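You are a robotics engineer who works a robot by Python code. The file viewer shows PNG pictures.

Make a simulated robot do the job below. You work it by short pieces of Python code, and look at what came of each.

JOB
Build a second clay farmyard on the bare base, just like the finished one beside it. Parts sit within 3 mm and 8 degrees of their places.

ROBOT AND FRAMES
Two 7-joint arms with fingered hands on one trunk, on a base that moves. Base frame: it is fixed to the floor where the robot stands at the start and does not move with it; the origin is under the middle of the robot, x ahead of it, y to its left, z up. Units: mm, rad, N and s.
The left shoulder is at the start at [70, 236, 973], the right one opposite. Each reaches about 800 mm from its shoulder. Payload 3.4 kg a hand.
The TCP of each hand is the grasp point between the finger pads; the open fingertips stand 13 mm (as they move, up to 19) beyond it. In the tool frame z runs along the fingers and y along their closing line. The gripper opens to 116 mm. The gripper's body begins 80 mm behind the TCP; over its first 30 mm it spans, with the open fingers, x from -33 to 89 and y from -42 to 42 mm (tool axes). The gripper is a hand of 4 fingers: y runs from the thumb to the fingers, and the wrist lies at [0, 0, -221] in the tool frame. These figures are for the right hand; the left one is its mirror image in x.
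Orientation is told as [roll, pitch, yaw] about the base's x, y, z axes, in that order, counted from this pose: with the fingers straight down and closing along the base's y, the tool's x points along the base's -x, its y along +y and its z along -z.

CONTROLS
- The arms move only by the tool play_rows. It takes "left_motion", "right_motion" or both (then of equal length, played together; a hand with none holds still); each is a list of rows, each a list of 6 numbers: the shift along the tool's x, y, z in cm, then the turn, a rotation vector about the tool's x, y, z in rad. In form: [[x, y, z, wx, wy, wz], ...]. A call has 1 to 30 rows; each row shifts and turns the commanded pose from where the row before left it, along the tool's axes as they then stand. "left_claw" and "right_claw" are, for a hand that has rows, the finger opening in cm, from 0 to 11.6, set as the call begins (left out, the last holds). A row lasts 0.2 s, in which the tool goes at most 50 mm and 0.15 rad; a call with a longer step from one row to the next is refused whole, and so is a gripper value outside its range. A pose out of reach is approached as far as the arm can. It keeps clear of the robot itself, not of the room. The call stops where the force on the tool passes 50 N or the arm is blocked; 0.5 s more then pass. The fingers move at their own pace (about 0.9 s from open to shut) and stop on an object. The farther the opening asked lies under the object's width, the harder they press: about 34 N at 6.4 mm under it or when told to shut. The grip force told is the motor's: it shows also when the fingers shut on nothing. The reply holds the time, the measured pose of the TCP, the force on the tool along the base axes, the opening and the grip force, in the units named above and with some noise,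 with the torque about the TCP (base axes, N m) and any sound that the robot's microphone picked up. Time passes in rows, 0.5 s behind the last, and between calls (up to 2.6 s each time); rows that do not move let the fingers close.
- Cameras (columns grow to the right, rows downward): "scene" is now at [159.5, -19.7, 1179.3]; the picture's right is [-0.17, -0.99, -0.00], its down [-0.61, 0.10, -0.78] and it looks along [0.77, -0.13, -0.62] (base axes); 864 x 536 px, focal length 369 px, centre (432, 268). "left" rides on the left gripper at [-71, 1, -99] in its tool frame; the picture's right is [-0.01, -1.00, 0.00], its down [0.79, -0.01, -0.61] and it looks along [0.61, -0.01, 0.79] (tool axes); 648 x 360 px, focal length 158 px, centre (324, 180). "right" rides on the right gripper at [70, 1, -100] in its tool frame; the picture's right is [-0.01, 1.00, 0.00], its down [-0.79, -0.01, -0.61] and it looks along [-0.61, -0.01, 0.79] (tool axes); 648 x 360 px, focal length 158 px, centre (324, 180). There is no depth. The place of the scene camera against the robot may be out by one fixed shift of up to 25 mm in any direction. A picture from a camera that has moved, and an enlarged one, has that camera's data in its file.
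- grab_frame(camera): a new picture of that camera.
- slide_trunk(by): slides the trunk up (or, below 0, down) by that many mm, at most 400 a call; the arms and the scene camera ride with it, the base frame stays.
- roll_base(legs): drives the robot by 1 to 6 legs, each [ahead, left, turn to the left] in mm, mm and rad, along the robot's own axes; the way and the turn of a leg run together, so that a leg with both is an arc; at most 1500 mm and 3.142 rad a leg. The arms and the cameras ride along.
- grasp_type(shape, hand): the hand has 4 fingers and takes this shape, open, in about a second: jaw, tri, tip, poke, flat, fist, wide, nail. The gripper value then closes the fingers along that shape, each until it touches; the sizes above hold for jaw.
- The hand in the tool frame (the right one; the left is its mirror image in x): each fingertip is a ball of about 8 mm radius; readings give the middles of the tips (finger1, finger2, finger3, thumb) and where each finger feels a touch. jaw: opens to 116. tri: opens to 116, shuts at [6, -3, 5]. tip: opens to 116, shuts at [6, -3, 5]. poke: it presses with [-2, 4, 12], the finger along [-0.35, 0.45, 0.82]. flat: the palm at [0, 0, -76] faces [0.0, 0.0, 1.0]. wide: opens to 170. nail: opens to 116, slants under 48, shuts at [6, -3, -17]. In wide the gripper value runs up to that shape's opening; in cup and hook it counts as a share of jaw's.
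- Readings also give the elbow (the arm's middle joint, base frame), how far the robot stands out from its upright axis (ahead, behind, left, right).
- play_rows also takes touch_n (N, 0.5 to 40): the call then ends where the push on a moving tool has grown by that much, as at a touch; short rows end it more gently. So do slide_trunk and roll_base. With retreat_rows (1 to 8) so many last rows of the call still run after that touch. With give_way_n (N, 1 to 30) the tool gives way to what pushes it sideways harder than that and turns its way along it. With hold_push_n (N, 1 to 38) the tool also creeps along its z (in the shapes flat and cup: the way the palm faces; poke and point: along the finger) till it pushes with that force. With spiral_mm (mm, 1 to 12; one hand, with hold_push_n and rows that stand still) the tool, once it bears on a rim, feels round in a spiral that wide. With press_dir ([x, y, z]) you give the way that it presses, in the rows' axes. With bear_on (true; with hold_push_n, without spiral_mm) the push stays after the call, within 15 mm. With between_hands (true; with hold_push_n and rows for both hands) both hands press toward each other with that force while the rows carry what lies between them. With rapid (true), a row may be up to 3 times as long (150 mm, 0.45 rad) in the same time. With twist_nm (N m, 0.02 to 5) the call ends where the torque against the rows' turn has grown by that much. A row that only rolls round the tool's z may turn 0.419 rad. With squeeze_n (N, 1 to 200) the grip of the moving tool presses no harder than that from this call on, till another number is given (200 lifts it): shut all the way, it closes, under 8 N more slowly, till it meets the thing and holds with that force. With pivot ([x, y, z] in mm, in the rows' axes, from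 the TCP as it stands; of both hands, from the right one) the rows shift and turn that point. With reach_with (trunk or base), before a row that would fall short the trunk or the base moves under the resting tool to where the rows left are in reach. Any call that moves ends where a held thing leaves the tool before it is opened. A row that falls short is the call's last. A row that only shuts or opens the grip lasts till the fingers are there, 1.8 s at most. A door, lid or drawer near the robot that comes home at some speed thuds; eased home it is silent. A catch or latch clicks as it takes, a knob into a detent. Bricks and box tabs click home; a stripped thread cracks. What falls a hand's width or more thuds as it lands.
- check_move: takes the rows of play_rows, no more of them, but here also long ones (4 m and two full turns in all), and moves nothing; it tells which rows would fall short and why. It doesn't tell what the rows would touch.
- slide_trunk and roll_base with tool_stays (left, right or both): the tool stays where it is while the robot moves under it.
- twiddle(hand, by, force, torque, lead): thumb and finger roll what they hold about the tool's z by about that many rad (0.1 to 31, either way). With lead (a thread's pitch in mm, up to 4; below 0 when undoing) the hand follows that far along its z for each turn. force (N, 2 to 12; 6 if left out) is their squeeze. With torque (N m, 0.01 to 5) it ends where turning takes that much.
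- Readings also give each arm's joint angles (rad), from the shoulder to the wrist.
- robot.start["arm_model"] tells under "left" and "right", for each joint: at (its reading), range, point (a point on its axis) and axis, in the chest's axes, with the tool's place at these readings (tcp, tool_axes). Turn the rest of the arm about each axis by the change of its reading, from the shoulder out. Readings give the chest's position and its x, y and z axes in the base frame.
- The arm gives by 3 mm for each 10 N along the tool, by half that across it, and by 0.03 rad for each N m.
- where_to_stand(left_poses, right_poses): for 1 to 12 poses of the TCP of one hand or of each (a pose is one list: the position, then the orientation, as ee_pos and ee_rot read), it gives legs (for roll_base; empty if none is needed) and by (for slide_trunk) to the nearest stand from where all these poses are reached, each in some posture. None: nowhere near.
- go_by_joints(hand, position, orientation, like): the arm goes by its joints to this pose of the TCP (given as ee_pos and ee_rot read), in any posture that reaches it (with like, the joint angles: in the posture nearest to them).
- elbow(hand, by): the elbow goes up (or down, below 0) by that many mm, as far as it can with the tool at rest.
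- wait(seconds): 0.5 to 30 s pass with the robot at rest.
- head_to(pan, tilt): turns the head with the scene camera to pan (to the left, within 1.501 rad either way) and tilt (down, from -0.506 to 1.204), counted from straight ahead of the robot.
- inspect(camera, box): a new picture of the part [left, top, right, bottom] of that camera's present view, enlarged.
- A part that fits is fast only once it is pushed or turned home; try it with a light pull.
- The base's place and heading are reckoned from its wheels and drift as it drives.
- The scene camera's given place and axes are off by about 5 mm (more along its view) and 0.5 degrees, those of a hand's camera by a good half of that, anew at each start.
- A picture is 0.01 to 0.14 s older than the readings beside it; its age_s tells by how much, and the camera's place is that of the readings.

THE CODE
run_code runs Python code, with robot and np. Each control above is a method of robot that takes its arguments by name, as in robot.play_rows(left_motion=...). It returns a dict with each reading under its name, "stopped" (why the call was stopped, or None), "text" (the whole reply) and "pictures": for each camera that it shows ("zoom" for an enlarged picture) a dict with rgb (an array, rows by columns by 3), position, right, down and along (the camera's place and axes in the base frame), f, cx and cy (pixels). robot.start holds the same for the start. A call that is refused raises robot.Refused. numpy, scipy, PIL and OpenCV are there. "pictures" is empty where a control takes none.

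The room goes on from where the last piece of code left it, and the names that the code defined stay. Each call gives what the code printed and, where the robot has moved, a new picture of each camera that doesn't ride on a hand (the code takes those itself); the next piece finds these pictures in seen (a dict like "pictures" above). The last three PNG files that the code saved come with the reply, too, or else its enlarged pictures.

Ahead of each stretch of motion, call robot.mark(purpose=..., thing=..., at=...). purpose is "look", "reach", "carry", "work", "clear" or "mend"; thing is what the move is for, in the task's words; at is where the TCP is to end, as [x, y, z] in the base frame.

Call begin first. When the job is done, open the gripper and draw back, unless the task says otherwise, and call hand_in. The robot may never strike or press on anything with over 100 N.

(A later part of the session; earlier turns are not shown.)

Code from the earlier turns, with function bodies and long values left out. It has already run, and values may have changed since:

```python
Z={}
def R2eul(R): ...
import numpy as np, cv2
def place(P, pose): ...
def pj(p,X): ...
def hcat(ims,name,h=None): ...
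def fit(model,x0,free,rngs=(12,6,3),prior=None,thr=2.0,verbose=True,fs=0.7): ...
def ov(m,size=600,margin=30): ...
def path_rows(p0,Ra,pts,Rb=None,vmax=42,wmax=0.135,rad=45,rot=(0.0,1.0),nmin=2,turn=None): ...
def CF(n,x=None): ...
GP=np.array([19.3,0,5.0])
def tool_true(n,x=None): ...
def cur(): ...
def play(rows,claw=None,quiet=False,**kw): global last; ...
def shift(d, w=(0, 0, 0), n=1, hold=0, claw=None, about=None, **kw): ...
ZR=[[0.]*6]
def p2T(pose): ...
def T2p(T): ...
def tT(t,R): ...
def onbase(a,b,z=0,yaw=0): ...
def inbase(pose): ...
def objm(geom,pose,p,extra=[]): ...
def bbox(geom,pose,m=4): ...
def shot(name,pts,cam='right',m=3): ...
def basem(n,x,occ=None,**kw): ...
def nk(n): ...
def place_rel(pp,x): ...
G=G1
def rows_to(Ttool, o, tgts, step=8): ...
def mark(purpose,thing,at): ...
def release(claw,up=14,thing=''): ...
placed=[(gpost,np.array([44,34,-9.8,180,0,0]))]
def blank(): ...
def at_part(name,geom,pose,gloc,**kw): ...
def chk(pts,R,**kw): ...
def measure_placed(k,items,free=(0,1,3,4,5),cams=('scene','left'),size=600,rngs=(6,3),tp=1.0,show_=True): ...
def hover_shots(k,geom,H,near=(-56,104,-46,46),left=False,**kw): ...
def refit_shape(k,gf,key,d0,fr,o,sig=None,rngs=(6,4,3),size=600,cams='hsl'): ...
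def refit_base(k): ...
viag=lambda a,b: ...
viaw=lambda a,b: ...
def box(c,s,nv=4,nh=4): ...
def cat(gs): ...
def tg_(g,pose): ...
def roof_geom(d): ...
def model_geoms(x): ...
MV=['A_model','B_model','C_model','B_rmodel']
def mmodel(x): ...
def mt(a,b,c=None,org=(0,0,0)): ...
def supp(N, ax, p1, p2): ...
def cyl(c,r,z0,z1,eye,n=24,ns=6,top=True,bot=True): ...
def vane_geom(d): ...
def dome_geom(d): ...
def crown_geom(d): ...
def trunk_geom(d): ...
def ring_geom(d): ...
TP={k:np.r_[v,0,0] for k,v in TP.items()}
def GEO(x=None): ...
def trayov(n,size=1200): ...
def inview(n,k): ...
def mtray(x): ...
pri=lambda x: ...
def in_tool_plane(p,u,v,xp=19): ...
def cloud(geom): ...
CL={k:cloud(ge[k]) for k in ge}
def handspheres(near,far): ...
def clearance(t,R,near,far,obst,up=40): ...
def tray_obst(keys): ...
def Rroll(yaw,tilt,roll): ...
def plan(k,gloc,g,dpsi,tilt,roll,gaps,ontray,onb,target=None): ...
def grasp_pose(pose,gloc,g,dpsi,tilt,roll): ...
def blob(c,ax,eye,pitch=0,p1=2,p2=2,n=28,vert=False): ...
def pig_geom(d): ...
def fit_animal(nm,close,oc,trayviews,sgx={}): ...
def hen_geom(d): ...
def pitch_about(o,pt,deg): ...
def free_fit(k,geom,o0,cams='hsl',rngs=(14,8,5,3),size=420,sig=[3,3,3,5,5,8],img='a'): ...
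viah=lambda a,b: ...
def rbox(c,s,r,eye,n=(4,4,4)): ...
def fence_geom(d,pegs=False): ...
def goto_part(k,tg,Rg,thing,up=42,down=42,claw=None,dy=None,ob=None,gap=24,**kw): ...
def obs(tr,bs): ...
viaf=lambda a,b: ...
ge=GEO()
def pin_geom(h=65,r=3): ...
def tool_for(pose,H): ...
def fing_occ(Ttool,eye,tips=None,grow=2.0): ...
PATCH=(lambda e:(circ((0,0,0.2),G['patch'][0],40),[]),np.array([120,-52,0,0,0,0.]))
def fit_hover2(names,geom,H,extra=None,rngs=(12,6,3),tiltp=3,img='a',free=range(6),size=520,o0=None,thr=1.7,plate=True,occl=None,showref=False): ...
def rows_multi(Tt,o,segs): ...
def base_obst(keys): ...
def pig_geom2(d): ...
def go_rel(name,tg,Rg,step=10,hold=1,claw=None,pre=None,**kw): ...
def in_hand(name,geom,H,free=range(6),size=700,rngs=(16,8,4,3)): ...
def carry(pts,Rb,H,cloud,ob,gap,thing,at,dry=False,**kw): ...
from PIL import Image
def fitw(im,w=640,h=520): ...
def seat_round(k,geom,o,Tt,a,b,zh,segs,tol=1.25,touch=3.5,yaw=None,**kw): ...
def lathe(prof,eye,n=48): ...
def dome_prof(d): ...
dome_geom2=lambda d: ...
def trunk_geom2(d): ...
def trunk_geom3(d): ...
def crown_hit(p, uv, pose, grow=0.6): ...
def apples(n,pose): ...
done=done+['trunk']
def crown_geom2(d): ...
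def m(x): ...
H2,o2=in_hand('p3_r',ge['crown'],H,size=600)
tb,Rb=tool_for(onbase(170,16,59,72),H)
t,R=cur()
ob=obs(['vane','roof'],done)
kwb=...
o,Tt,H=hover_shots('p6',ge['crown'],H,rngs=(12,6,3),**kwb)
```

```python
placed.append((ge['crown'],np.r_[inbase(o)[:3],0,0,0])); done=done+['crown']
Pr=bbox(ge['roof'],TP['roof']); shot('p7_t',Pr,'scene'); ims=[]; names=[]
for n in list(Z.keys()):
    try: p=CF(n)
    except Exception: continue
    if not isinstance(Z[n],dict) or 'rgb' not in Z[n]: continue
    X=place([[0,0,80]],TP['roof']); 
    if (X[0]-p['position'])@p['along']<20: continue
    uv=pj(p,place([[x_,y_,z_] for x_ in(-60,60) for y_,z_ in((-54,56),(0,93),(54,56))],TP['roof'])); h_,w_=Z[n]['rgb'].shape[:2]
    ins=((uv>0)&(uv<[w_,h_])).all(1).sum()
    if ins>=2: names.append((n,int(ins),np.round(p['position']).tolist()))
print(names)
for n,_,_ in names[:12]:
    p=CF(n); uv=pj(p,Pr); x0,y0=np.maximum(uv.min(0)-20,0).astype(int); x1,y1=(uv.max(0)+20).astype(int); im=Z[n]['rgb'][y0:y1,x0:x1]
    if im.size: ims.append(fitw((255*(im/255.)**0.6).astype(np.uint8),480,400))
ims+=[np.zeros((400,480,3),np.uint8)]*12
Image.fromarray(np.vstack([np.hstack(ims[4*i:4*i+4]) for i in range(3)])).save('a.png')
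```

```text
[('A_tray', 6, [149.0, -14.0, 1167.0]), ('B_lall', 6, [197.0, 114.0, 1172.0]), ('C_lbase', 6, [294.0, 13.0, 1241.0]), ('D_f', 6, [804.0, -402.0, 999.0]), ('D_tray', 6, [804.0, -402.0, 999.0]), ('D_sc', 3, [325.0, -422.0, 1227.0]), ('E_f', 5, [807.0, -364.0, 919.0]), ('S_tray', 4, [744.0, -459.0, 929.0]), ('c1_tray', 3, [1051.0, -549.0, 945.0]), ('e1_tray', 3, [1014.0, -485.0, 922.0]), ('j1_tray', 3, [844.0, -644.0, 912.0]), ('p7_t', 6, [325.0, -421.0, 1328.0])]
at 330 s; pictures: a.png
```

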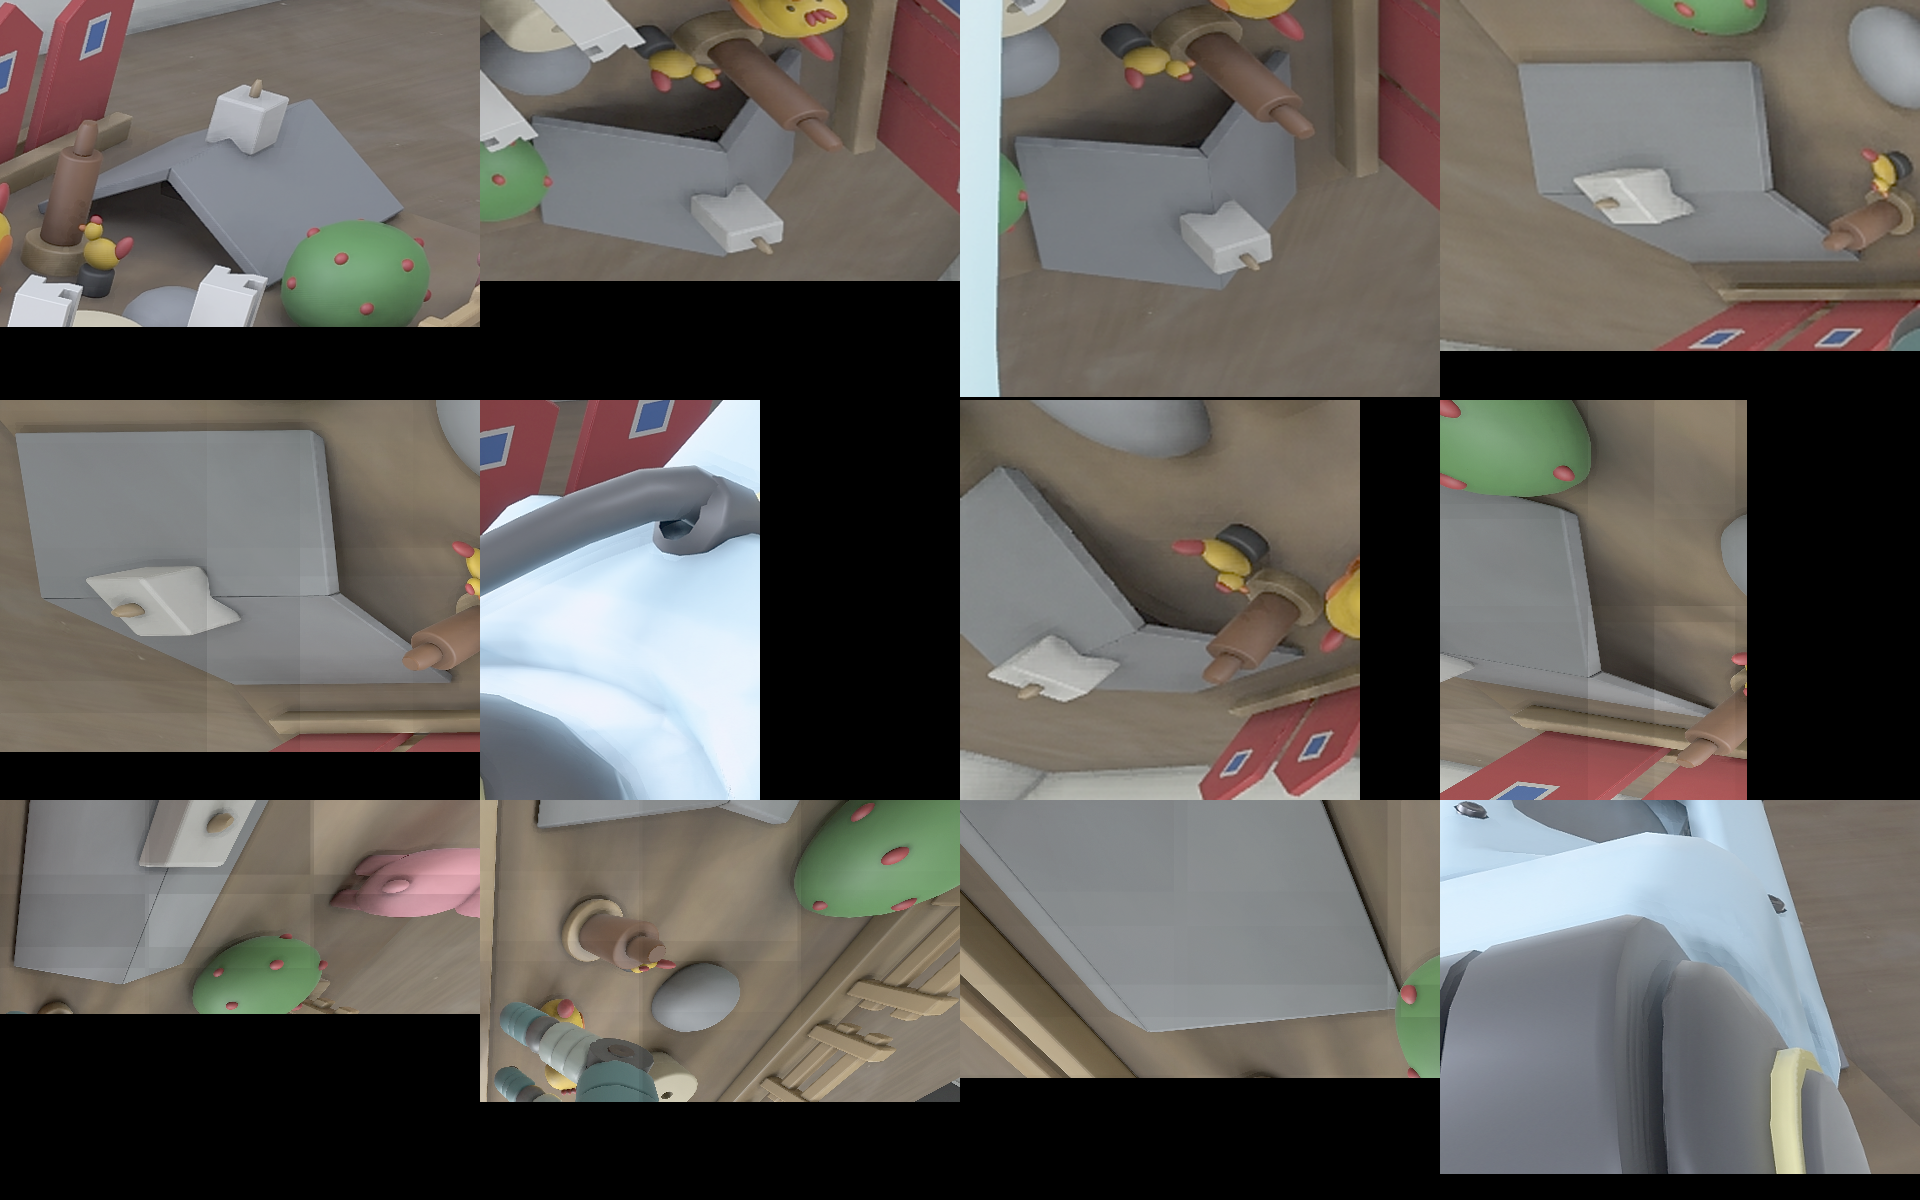

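```python
ims=[]
for n in ['A_tray','B_lall','C_lbase']:
    p=CF(n); uv=pj(p,place([[x_,y_,z_] for x_ in(-62,-25) for y_ in(-25,25) for z_ in(66,92)],TP['roof'])); x0,y0=np.maximum(uv.min(0)-4,0).astype(int); x1,y1=(uv.max(0)+4).astype(int); im=Z[n]['rgb'][y0:y1,x0:x1]
    print(n,x0,y0,x1,y1,min(640/im.shape[1],560/im.shape[0]))
    ims.append(fitw(np.clip(255*(im/70.)**0.7,0,255).astype(np.uint8),640,560))
Image.fromarray(np.hstack(ims)).save('a.png')
print(G['gb'],G['wl'],G['post'],[np.round(placed[i][1],2) for i in range(8)])
```

```text
A_tray 554 213 736 340 3.5164835164835164
B_lall 165 1422 292 1508 5.039370078740157
C_lbase 361 1119 483 1209 5.245901639344262
[58.3  5.6  1.9  2.  68.5 86.7] [78.2   5.9   1.9   2.   58.75] [17.87 69.54  7.33  4.99] [array([ 43.57,  34.16,  -9.8 , 180.23,   0.34,   0.05]), array([ 43.72, -33.92,  -9.8 ,  89.81,  -0.09,   0.23]), array([-44.38, -34.55,  -9.8 ,   0.01,  -0.22,  -0.16]), array([-44.38,  33.46,  -9.8 , -89.9 ,   0.15,  -0.38]), array([ -1.01, -34.35,   0.1 ,   0.41,  -0.04,  -0.18]), array([-44.69,  -0.89,   0.  , -90.13,   0.18,   0.23]), array([43.05,  1.76,  0.  , 90.09, -0.1 , -0.26]), array([ 0.49, 33.77,  0.1 ,  1.7 , -0.09,  0.72])]
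at 330 s; pictures: a.png
```

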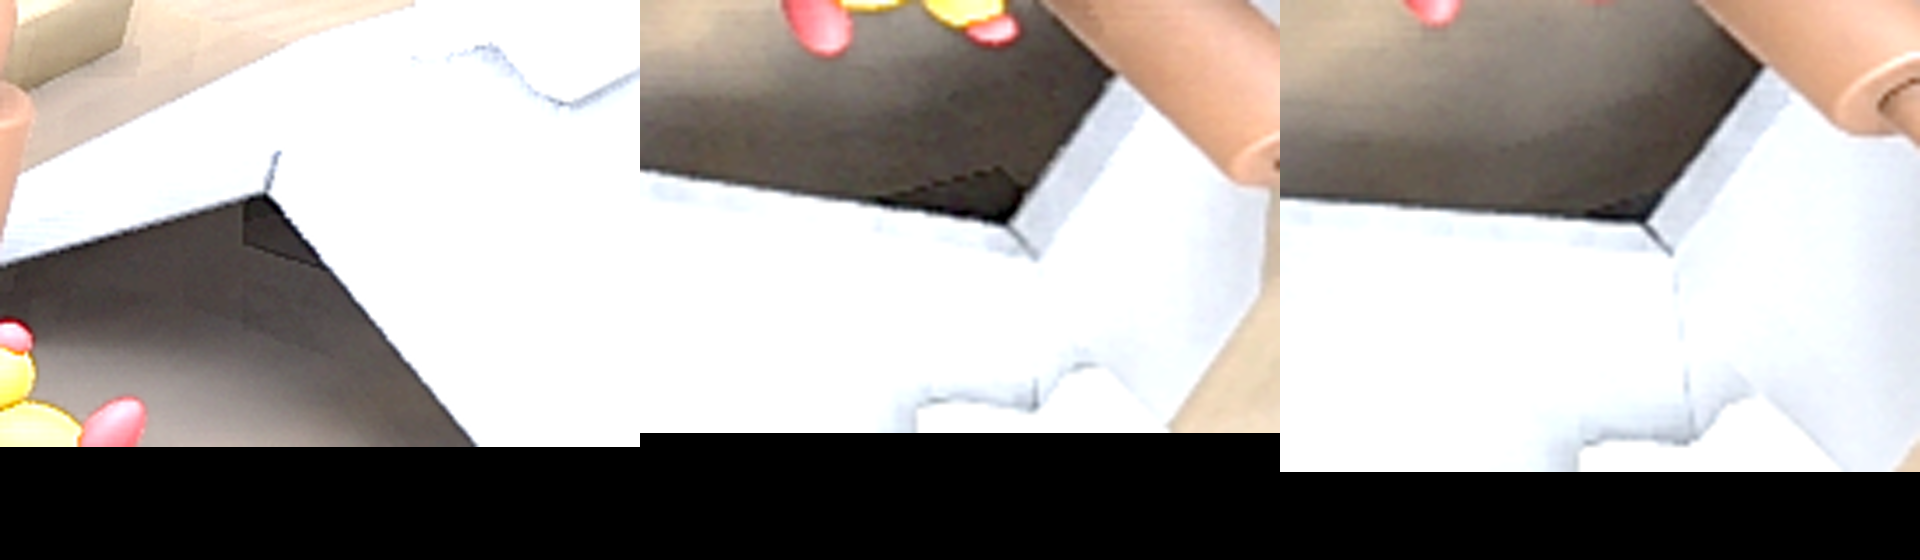

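```python
def ray(n,uv,pose):
    p=CF(n); T=np.linalg.inv(p2T(pose)); d=p['along']+p['right']*(uv[0]-p['cx'])/p['f']+p['down']*(uv[1]-p['cy'])/p['f']; d/=np.linalg.norm(d); return T[:3,:3]@p['position']+T[:3,3],T[:3,:3]@d
def atx(n,uv,xs,pose):
    c,d=ray(n,uv,pose); return [np.round(c+d*(x_-c[0])/d[0],1).tolist() for x_ in xs]
A=lambda u,v:(554+u/3.5165-.36,213+v/3.5165-.36); B=lambda u,v:(165+(u-640)/5.039-.4,1422+v/5.039-.4)
print('ridge underside end',atx('A_tray',A(267,193),[-60],TP['roof']),atx('B_lall',B(1007,224),[-60],TP['roof']))
for xs in([-44],[-40.5],[-37],[-30]):
    print(xs,atx('A_tray',A(243,244),xs,TP['roof']),atx('B_lall',B(1001,168),xs,TP['roof']),'| other ends',atx('A_tray',A(325,267),xs,TP['roof']),atx('B_lall',B(872,204),xs,TP['roof']),atx('A_tray',A(243,202),xs,TP['roof']))
blank()
```

```text
ridge underside end [[-60.0, -0.4, 87.3]] [[-60.0, -0.0, 86.8]]
[-44] [[-44.0, 8.1, 73.9]] [[-44.0, 9.5, 73.6]] | other ends [[-44.0, -2.5, 74.4]] [[-44.0, -6.0, 73.9]] [[-44.0, 9.5, 78.7]]
[-40.5] [[-40.5, 9.7, 72.5]] [[-40.5, 10.6, 72.2]] | other ends [[-40.5, -0.9, 73.0]] [[-40.5, -5.0, 72.6]] [[-40.5, 11.1, 77.3]]
[-37] [[-37.0, 11.3, 71.0]] [[-37.0, 11.7, 70.8]] | other ends [[-37.0, 0.7, 71.5]] [[-37.0, -3.9, 71.2]] [[-37.0, 12.7, 75.8]]
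[-30] [[-30.0, 14.5, 68.0]] [[-30.0, 13.8, 68.1]] | other ends [[-30.0, 3.8, 68.5]] [[-30.0, -1.9, 68.5]] [[-30.0, 15.9, 72.9]]
at 330 s; pictures: z.png
```

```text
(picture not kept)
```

```python
gl=[0,0,99.5]
plan('roof',gl,GP,180,8,0,[(20,0),(46,46)],['vane','roof'],done)
tg,Rg=grasp_pose(TP['roof'],gl,GP,180,8,0); print(tg,np.degrees(R2eul(Rg)))
ob=obs(['vane','roof'],done)
t,R=cur(); pts=[t+[0,0,44],tg+[0,0,52],tg]; kk=dict(rad=[18,22],rot=(0.15,0.8),wmax=0.145)
rows,poses=path_rows(t,R,pts,Rg,**kk); print(chk(pts,Rg,**kk))
print([ {k:float(v) for k,v in clearance(p_,R_,48,48,ob,up=0)[0].items()} for p_,R_ in [(t,R),(t+[0,0,8],R),(t+[0,0,16],R)]+list(poses)])
blank()
```

```text
roof tray psi 122 [({'roof': np.float64(-1.2)}, np.float64(36.7)), ({'roof': np.float64(11.7)}, np.float64(36.7))]
roof base psi 109 [({'barn': np.float64(11.1)}, np.float64(91.2)), ({}, np.float64(91.2))]
[ 974.54 -583.41  822.5 ] [  0.    -8.   121.84]
(14, 'every row is in reach')
[{'beige': 10.3, 'dome': 8.4, 'crown': 2.0}, {'dome': 9.4, 'crown': 2.9}, {'dome': 11.5, 'crown': 5.2}, {'dome': 9.5, 'crown': 3.0}, {}, {}, {}, {}, {}, {}, {}, {}, {}, {}, {}, {}, {}]
at 330 s; pictures: scene, z.png
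```

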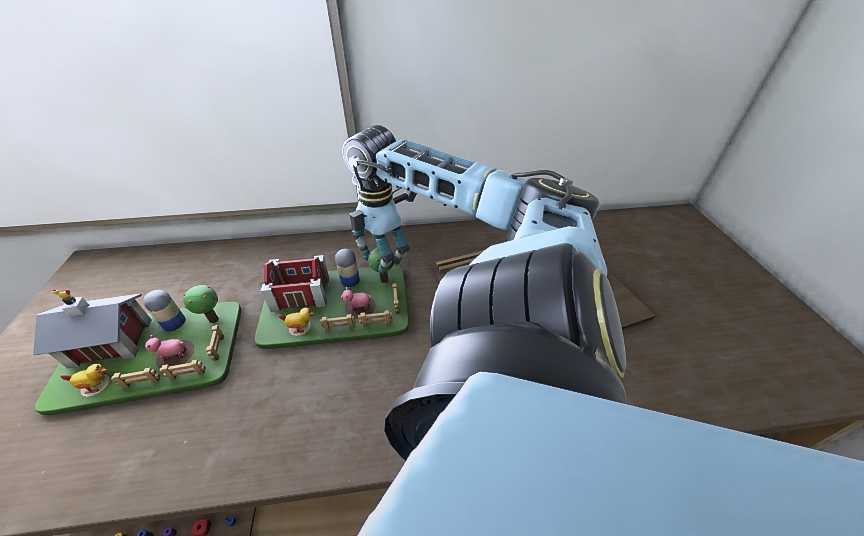

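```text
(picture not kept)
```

```python
r=release(53,up=44,thing='tree crown')
r=goto_part('roof',tg+[4,0,0],Rg,'barn roof',up=44,down=52,claw=53,gap=53,ob=ob,rad=[18,22],rot=(0.15,0.8))
e,H,o=at_part('q1_r',ge['roof'],TP['roof'],gl,size=900,rngs=(40,20,10,5,3))
ims=measure_placed('q1',[16,17],free=(0,1,2,3),tp=1.0); ims2=measure_placed('q2',[5,6,8,9,10,11],free=(0,1,2,3,4,5),tp=1.0,size=800); hcat(ims+ims2,'b',h=520)
```

```text
least room {'beige': 11.2, 'dome': 7.6, 'crown': 3.4, 't_roof': 11.8}
t 334.8 stop: None | pos [976.5, -585.3, 822.1] rpy [ -0.06  -8.31 121.98] F [0.8, 0.3, -0.3] T [-0.02, -0.03, 0.02] gap 53.6 grip 0.1
   q [-0.922, 0.864, 1.557, 0.775, -2.082, 1.677, -0.553] elbow [686.5, -591.7, 1048.2] chest z 1143.3
    right_mean force: [-0.24, 0.02, -0.31]
    right_fingertips: [[19.0, 34.8, 5.3], [-18.5, 34.9, 4.2], [-18.4, -35.5, 4.8], [19.1, -35.1, 3.4]]
    right joints allow a turn about the tool's z of: [3.665, -2.443]
   cam-tcp [ 979.67 -584.29  821.38] [ -0.09  -8.31 121.87]
fit: ['58/89 0.47']
moved by [ 2.49 -0.86  0.41  0.11  0.    0.  ] sd [0.03 0.02 0.06 0.03]
grasp point in tool [17.71  2.26  3.58]
fit: ['31/33 0.10', '26/36 0.20']
fit: ['135/151 0.32', '125/153 0.41']
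16 [170.02  15.8    0.57  -0.     0.     0.  ]
17 [169.28  15.57  36.76   0.14   0.     0.  ]
noise [array([ 0.01,  0.07, -0.16,  0.08, -0.09,  0.18]), array([ 0.01,  0.06,  0.43,  0.08, -0.38,  0.2 ])]
fit: ['31/33 0.08', '26/36 0.19']
fit: ['489/628 0.40', '403/491 0.39']
5 [-44.64  -0.85  -0.18 -90.16   0.26  -0.06]
6 [43.17  1.22  0.54 90.   -0.11 -0.15]
8 [  7.74 -88.56   0.21  -0.38   0.01  -0.1 ]
9 [  82.52 -100.36    0.25   -0.03    0.35    0.04]
10 [151.36 -99.87   0.51  -0.22   0.47  -0.09]
11 [191.56 -54.68   1.01  90.56  -0.08  -0.41]
noise [array([-0.03,  0.08, -0.07,  0.06, -0.05,  0.2 ]), array([-0.02,  0.09,  0.4 ,  0.09, -0.41,  0.23])]
at 335 s; pictures: scene, a.png
```

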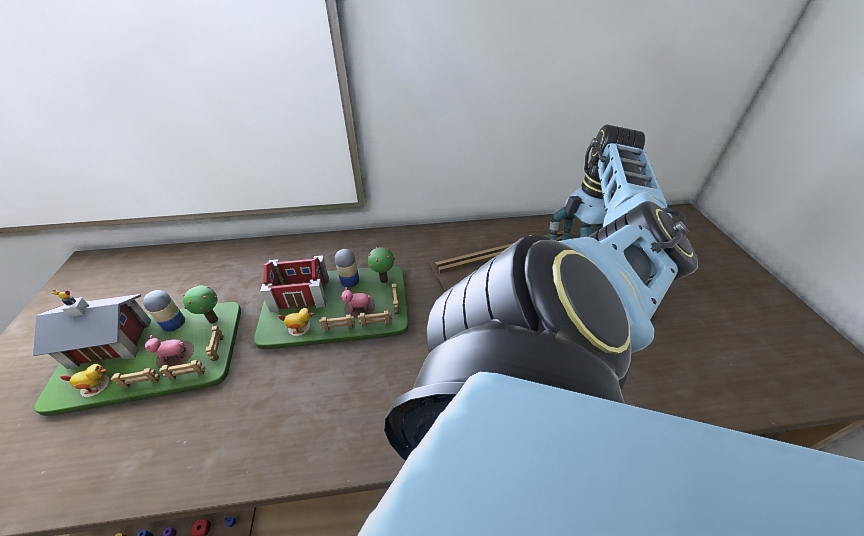

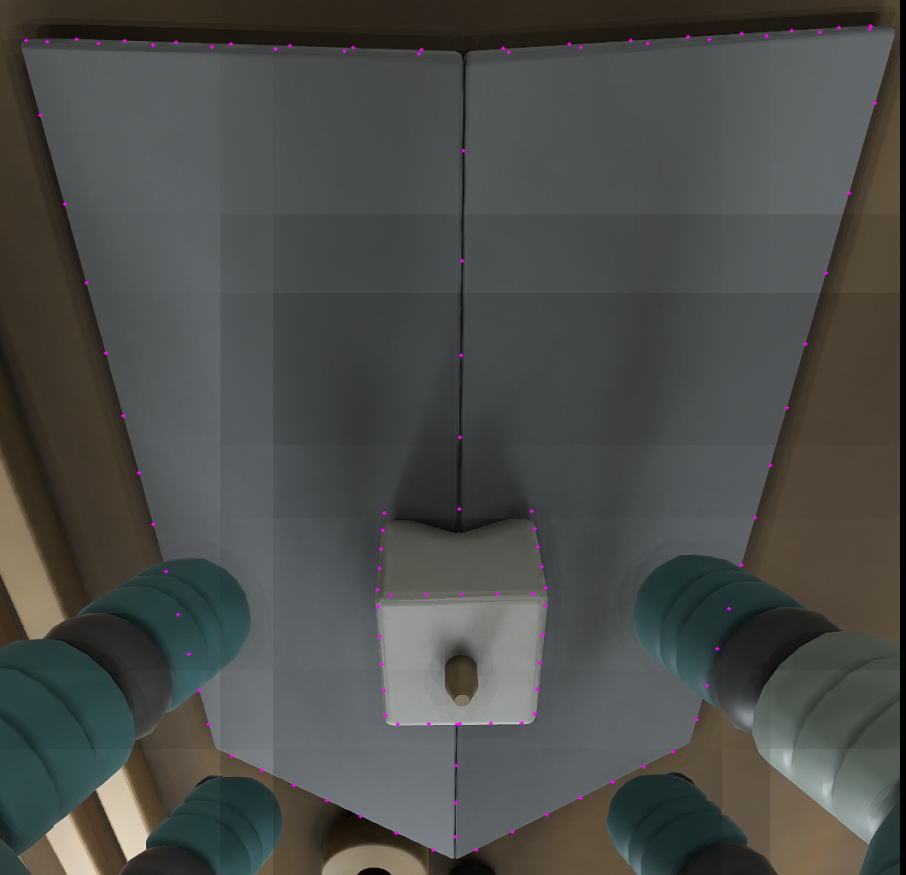

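```python
dd=(e-np.array(GP))*[0.8,0.7,0.5]; H[:3,3]-=dd
t,R=cur(); r=shift(R@dd,n=1,quiet=True)
e,H,o=at_part('q3_r',ge['roof'],T2p(tT(*cur())@H),gl,rngs=(24,12,6,3),img=None)
assert np.linalg.norm((e-GP)[:2])<2
r=play(ZR*2,claw=0,squeeze_n=20)
H2,o2=in_hand('q4_r',ge['roof'],H,size=700,rngs=(24,12,6,3)); print(o2,(H2@np.r_[gl,1])[:3])
```

```text
fit: ['74/98 0.45']
moved by [-0.01  0.23 -0.1  -0.01  0.    0.  ] sd [0.02 0.02 0.05 0.03]
grasp point in tool [18.8   0.56  4.42]
t 337.8 stop: None | pos [975.1, -585.1, 822.4] rpy [ -0.17  -8.19 121.87] F [-1.7, 0.0, 1.1] T [-0.01, 0.02, 0.01] gap 15.4 grip 0.1
   q [-0.925, 0.845, 1.56, 0.808, -2.08, 1.684, -0.541] elbow [683.2, -591.8, 1045.6] chest z 1143.3
    right_mean force: [-0.11, 0.01, 0.33]
    right_fingertips: [[18.7, 18.0, 5.1], [-17.9, 19.6, 4.0], [-18.9, -3.6, 4.3], [19.4, -18.0, 4.5]]
    right_touch: [[18.8, 11.0, 5.1], -, -, [20.2, -11.1, 5.0]]
    right joints allow a turn about the tool's z of: [3.665, -2.443]
   cam-tcp [ 976.55 -584.32  821.28] [ -0.12  -8.25 121.97]
fit: ['62/81 0.39']
moved by [ 0.64  0.26  0.15  0.04  0.09 -0.04] sd [0.07 0.08 0.07 0.03 0.05 0.06]
[ 986.35 -599.67  714.85  -57.92    0.12   -0.11] [18.82  0.03  4.27]
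at 338 s; pictures: scene, a.png
```

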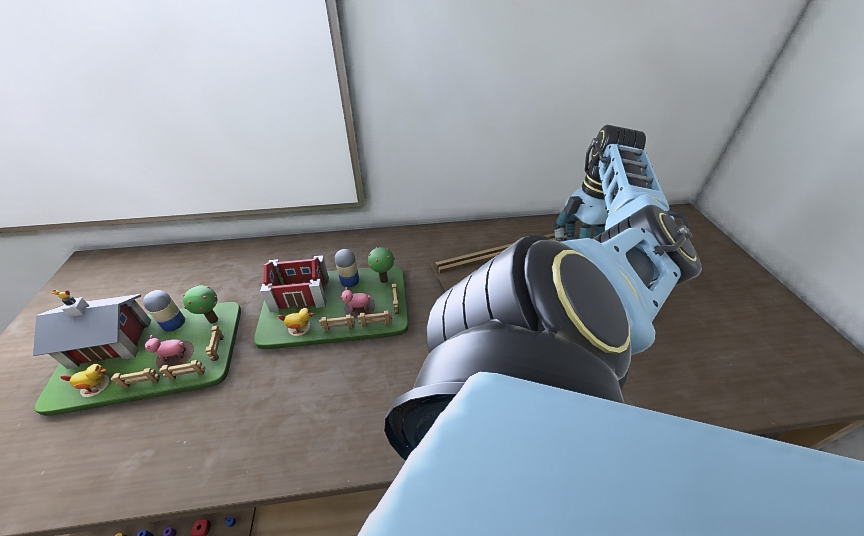

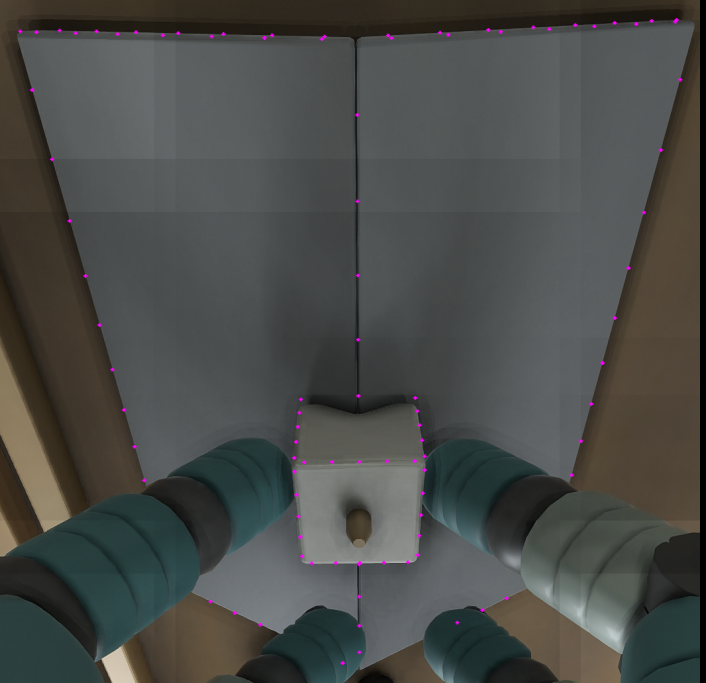

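```python
r=play(ZR*2)
H2,o2=in_hand('q5_r',ge['roof'],H2,size=600,rngs=(12,6,3)); print(o2,(H2@np.r_[gl,1])[:3])
```

```text
t 338.8 stop: None | pos [975.2, -585.1, 822.6] rpy [ -0.17  -8.19 121.87] F [0.4, -0.5, 0.8] T [0.0, -0.04, -0.01] gap 9.8 grip 10.3
   q [-0.925, 0.846, 1.56, 0.808, -2.08, 1.684, -0.541] elbow [685.6, -595.3, 1044.9] chest z 1143.3
    right_mean force: [0.07, 0.01, 0.3]
    right_fingertips: [[18.7, 18.0, 5.1], [-19.1, 8.8, 4.9], [-18.8, -4.9, 5.1], [19.4, -18.0, 4.5]]
    right_touch: [[19.1, 11.1, 4.6], -, -, [18.3, -11.2, 4.8]]
    right joints allow a turn about the tool's z of: [3.665, -2.443]
   cam-tcp [ 976.65 -584.35  821.46] [ -0.12  -8.23 121.98]
fit: ['62/83 0.33']
moved by [-0.12 -0.01 -0.17 -0.01 -0.03  0.03] sd [0.07 0.07 0.06 0.03 0.05 0.06]
[ 986.36 -599.73  714.87  -57.92    0.09   -0.1 ] [18.84  0.09  4.43]
at 339 s; pictures: scene, a.png
```

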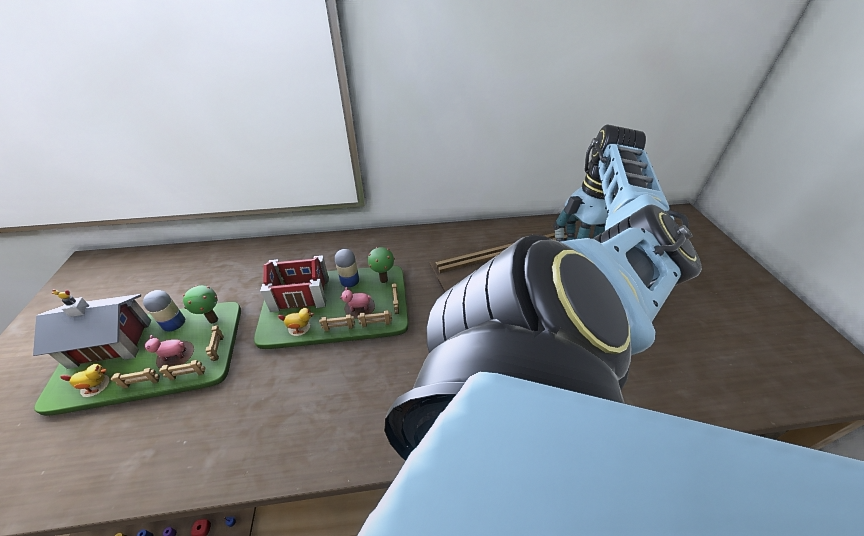

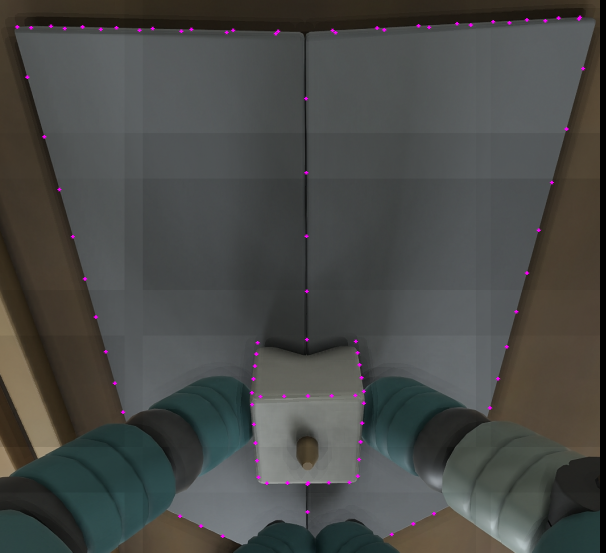

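```python
H=H2
tb,Rb=tool_for(onbase(-0.4,0,25,0),H); t,R=cur()
ob=obs(['vane'],done)
r=carry([t+[0,0,tb[2]-t[2]+19],tb+[0,0,19],tb],Rb,H,CL['roof'],ob,(20,0),'barn roof',tool_for(onbase(0,0,0,0),H)[0],rad=[45,12],rot=(0.15,0.8),vmax=35)
kwb=dict(near=(-60,210,-112,50),extra=[PATCH,placed[0],placed[1],placed[2],placed[8],placed[12],placed[13],placed[14],placed[15],placed[16],placed[17]],left=True,occl=placed,tiltp=3,size=620)
o,Tt,H=hover_shots('q6',ge['roof'],H,rngs=(30,16,8,4,3),**kwb)
```

```text
hand room {} part room {} (23, 'every row is in reach')
t 345.0 stop: None | pos [768.2, -36.3, 907.9] rpy [  0.06  -8.37 109.03] F [0.4, -0.7, -0.2] T [0.04, 0.0, 0.0] gap 10.4 grip 20.2
   q [-0.92, 1.936, 0.637, 1.332, -1.215, 1.187, 1.138] elbow [724.1, -362.1, 1195.5] chest z 1146.1
    right_mean force: [-0.21, 0.33, -1.59]
    right_fingertips: [[18.2, 15.8, 4.9], [-19.4, 5.6, 4.4], [-18.9, -3.5, 4.9], [19.4, -14.7, 3.6]]
    right_touch: [[18.9, 11.1, 4.7], -, -, [18.7, -10.3, 3.5]]
    right joints allow a turn about the tool's z of: [1.92, -4.189]
   cam-tcp [770.4  -35.88 906.64] [  0.02  -8.43 109.07]
fit: ['0/2 1.35', '42/85 1.02', '32/32 0.11', '579/668 0.30', '32/36 0.17', '486/594 0.32']
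fit: ['36/62 0.70', '59/94 0.77', '55/77 0.68']
noise [ 0.26  0.76  1.73 -0.4   0.39 -0.13] [-0.13  0.22 -0.26  0.42  0.01 -0.38] [ 0.63 -0.1   0.89  0.75 -0.93  0.48] sd [0.07 0.08 0.05 0.03 0.05 0.06]
expected [-2.63  0.37 24.8  -0.06 -0.06  0.12]
part on base [-1.1   3.11 26.4  -1.12  1.58 -0.83]
at 345 s; pictures: scene, a.png
```

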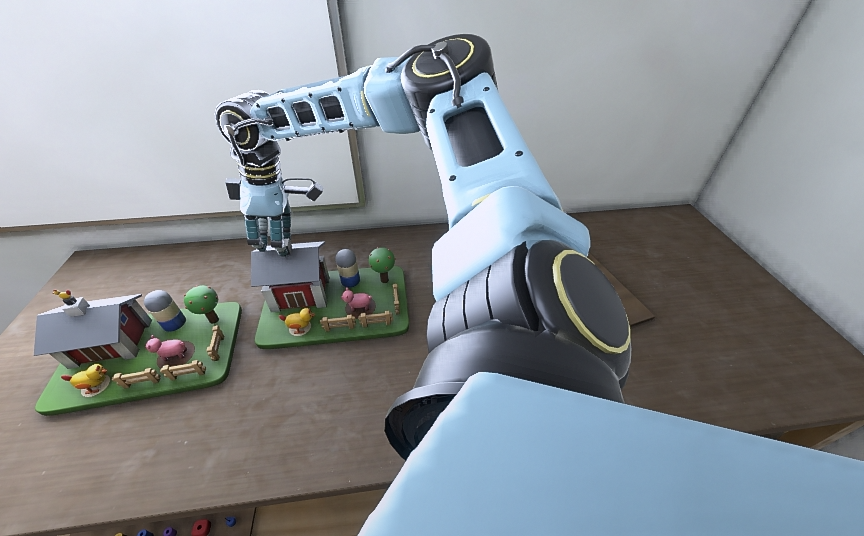

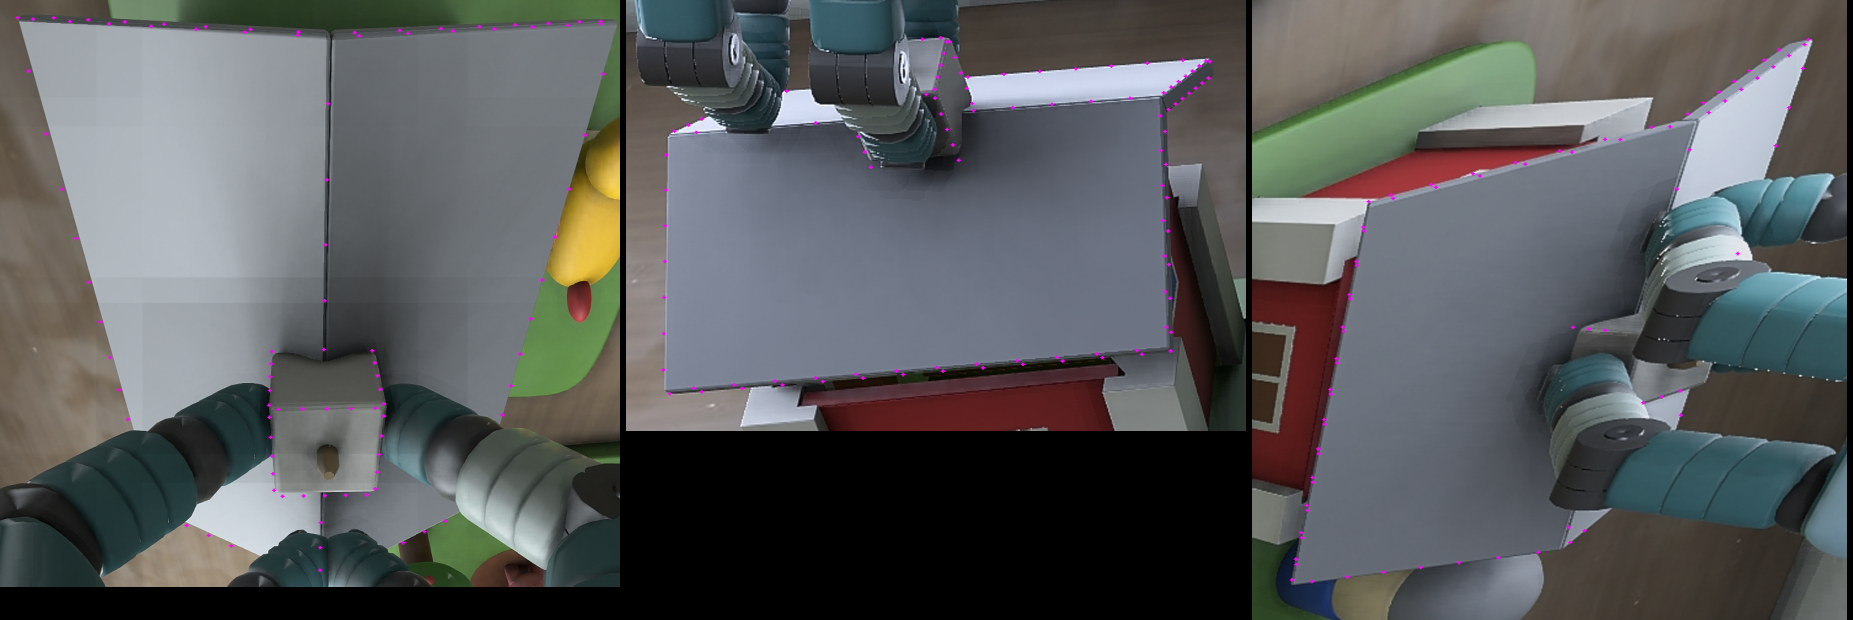

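```python
def roof_fit(k,o,shape=False,show_=True,rngs=(10,6,4,3)):
    ns=[k+'_h',k+'_s',k+'_l']; Tt0=tT(*tool_true(ns[0])); FO={n:fing_occ(Tt0,CF(n)['position'],grow=0.5) for n in ns}; kh=nk(ns[0])
    refs=[placed[8],placed[14],placed[15],placed[17],placed[13]]
    OC=sum([objm(g,place_rel(pp,G),CF(ns[0]))[2]() for g,pp in placed],[])
    def m(x):
        g=roof_geom(x['d']); out=[]
        for n in ns: out.append(objm(g,x['o'],CF(n,x),FO[n]))
        p=CF(ns[0],x); om=out[0]; oc=lambda:om[2]()+FO[ns[0]]+OC
        out.append(basem(ns[0],x,oc)); out.append((p,np.concatenate([objm(g_,place_rel(pp,x),p)[1] for g_,pp in refs]),oc))
        if shape:
            out.append(objm(g,x['ot'],CF('q1_r'))); out+= [objm(g,T2p(p2T(G['mp'])@p2T(x['om'])),CF(n)) for n in MV[:3]]
        return out
    d0=G['roof'].copy(); x=dict(G,o=o,d=d0,ot=TP['roof']+[2.49,-.86,.41,.11,0,0],om=np.zeros(6)); x[kh]=np.zeros(6); fr={'o':None,kh:None}
    if shape: fr.update(d=None,ot=[0,1,2,3],om=[0,1])
    x=fit(m,x,fr,rngs=rngs,thr=1.7,prior=lambda x:np.r_[x[kh]/[2,2,2,1,1,1],(x['d']-d0)/1.0]); G[kh]=x[kh]
    if shape: print(x['d'],x['om'])
    q=inbase(x['o']); print('roof',q,'block at',place([0,0,74],q),'hand noise',x[kh])
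    if show_: hcat([ov(q_,620) for q_ in m(x)[:3]],'a')
    Tt=tT(*tool_true(ns[0])); return x,x['o'],Tt,np.linalg.inv(Tt)@p2T(x['o'])
xx,o,Tt,H=roof_fit('q6',o,shape=True)
```

```text
Traceback (most recent call last):
  File "code190", line 20, in <module>
    xx,o,Tt,H=roof_fit('q6',o,shape=True)
              ~~~~~~~~^^^^^^^^^^^^^^^^^^^
  File "code190", line 15, in roof_fit
    x=fit(m,x,fr,rngs=rngs,thr=1.7,prior=lambda x:np.r_[x[kh]/[2,2,2,1,1,1],(x['d']-d0)/1.0]); G[kh]=x[kh]
  File "code190", line 7, in m
    for n in ns: out.append(objm(g,x['o'],CF(n,x),FO[n]))
                            ~~~~^^^^^^^^^^^^^^^^^^^^^^^^
TypeError: 'tuple' object is not callable
at 345 s; pictures: none, as the robot has not moved
```

```python
_rg=roof_geom
def roof_fit(k,o,shape=False,show_=True,rngs=(10,6,4,3)):
    ns=[k+'_h',k+'_s',k+'_l']; Tt0=tT(*tool_true(ns[0])); FO={n:fing_occ(Tt0,CF(n)['position'],grow=0.5) for n in ns}; kh=nk(ns[0])
    refs=[placed[8],placed[14],placed[15],placed[17],placed[13]]
    OC=sum([objm(g,place_rel(pp,G),CF(ns[0]))[2]() for g,pp in placed],[])
    def m(x):
        gg=_rg(x['d']); g=lambda e:gg; out=[]
        for n in ns: out.append(objm(g,x['o'],CF(n,x),FO[n]))
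        p=CF(ns[0],x); om=out[0]; oc=lambda:om[2]()+FO[ns[0]]+OC
        out.append(basem(ns[0],x,oc)); out.append((p,np.concatenate([objm(g_,place_rel(pp,x),p)[1] for g_,pp in refs]),oc))
        if shape:
            out.append(objm(g,x['ot'],CF('q1_r'))); out+= [objm(g,T2p(p2T(G['mp'])@p2T(x['om'])),CF(n)) for n in MV[:3]]
        return out
    d0=G['roof'].copy(); x=dict(G,o=o,d=d0,ot=TP['roof']+[2.49,-.86,.41,.11,0,0],om=np.zeros(6)); x[kh]=np.zeros(6); fr={'o':None,kh:None}
    if shape: fr.update(d=None,ot=[0,1,2,3],om=[0,1])
    x=fit(m,x,fr,rngs=rngs,thr=1.7,prior=lambda x:np.r_[x[kh]/[2,2,2,1,1,1],(x['d']-d0)/1.0]); G[kh]=x[kh]
    if shape: print(x['d'],x['om'])
    q=inbase(x['o']); print('roof',q,'block at',place([0,0,74],q),'hand noise',x[kh])
    if show_: hcat([ov(q_,620) for q_ in m(x)[:3]],'a')
    Tt=tT(*tool_true(ns[0])); return x,x['o'],Tt,np.linalg.inv(Tt)@p2T(x['o'])
xx,o,Tt,H=roof_fit('q6',o,shape=True)
```

```text
fit: ['44/77 0.74', '63/91 0.46', '55/75 0.56', '3/9 1.20', '47/90 0.89', '65/89 0.41', '59/78 0.43', '72/104 0.52', '63/99 0.51']
[119.35  54.56  58.52  92.63   4.68  21.38 107.91] [-0.14  0.25  0.    0.    0.    0.  ]
roof [-1.05  3.1  26.44 -1.18  1.51 -0.76] block at [ -2.07   1.17 100.41] hand noise [-0.16  1.21  0.71 -0.66  0.11  0.12]
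at 345 s; pictures: a.png
```

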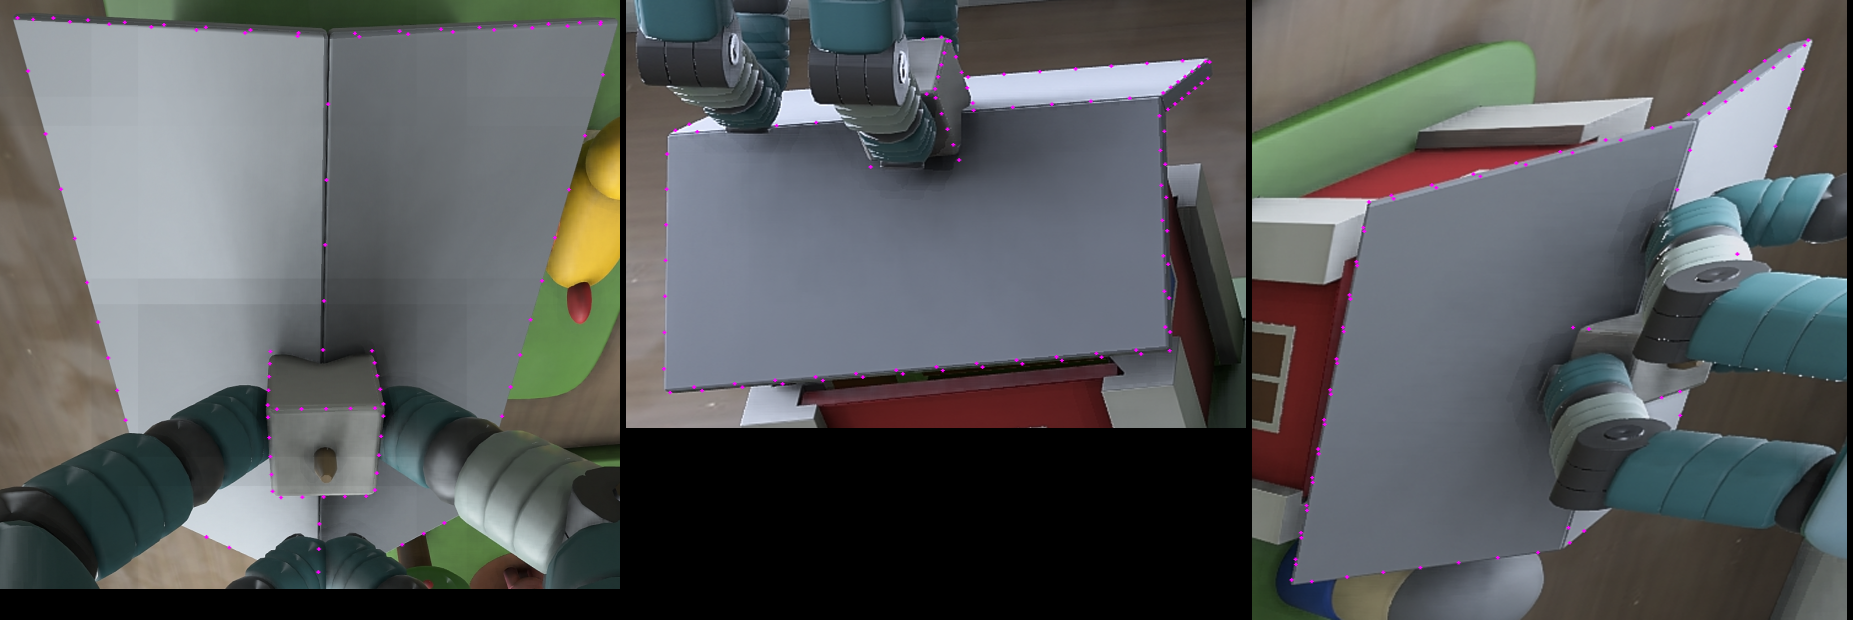

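```python
G['roof']=xx['d']; _gg=_rg(G['roof']); ge['roof']=lambda e,_gg=_gg:_gg
play(rows_to(Tt,o,[onbase(-0.7,0.2,21.5,0)],step=3)+ZR,quiet=True)
o,Tt,H=hover_shots('q7',ge['roof'],H,rngs=(12,6,3),img=None,**kwb)
xx,o,Tt,H=roof_fit('q7',o)
```

```text
fit: ['0/2 1.60', '47/83 0.80', '30/31 0.12', '571/651 0.30', '32/36 0.19', '471/581 0.33']
fit: ['31/61 0.78', '38/94 1.37', '37/75 1.05']
noise [ 0.02  0.82  0.36 -0.18  0.19  0.  ] [-0.02  0.12 -0.15  0.28 -0.   -0.3 ] [ 0.65 -0.    1.    0.68 -0.93  0.5 ] sd [0.08 0.08 0.05 0.03 0.06 0.06]
expected [-1.38 -0.5  20.48  0.1  -0.18  0.06]
part on base [-1.36  0.09 21.68  0.14 -0.03  0.2 ]
fit: ['44/77 0.70', '66/91 0.45', '48/74 0.63', '3/10 1.16', '44/84 0.91']
roof [-1.12 -0.   21.64  0.15 -0.09  0.31] block at [-0.72  0.11 95.64] hand noise [-0.28  1.24 -0.79 -0.4  -0.92  0.51]
at 346 s; pictures: scene, a.png
```

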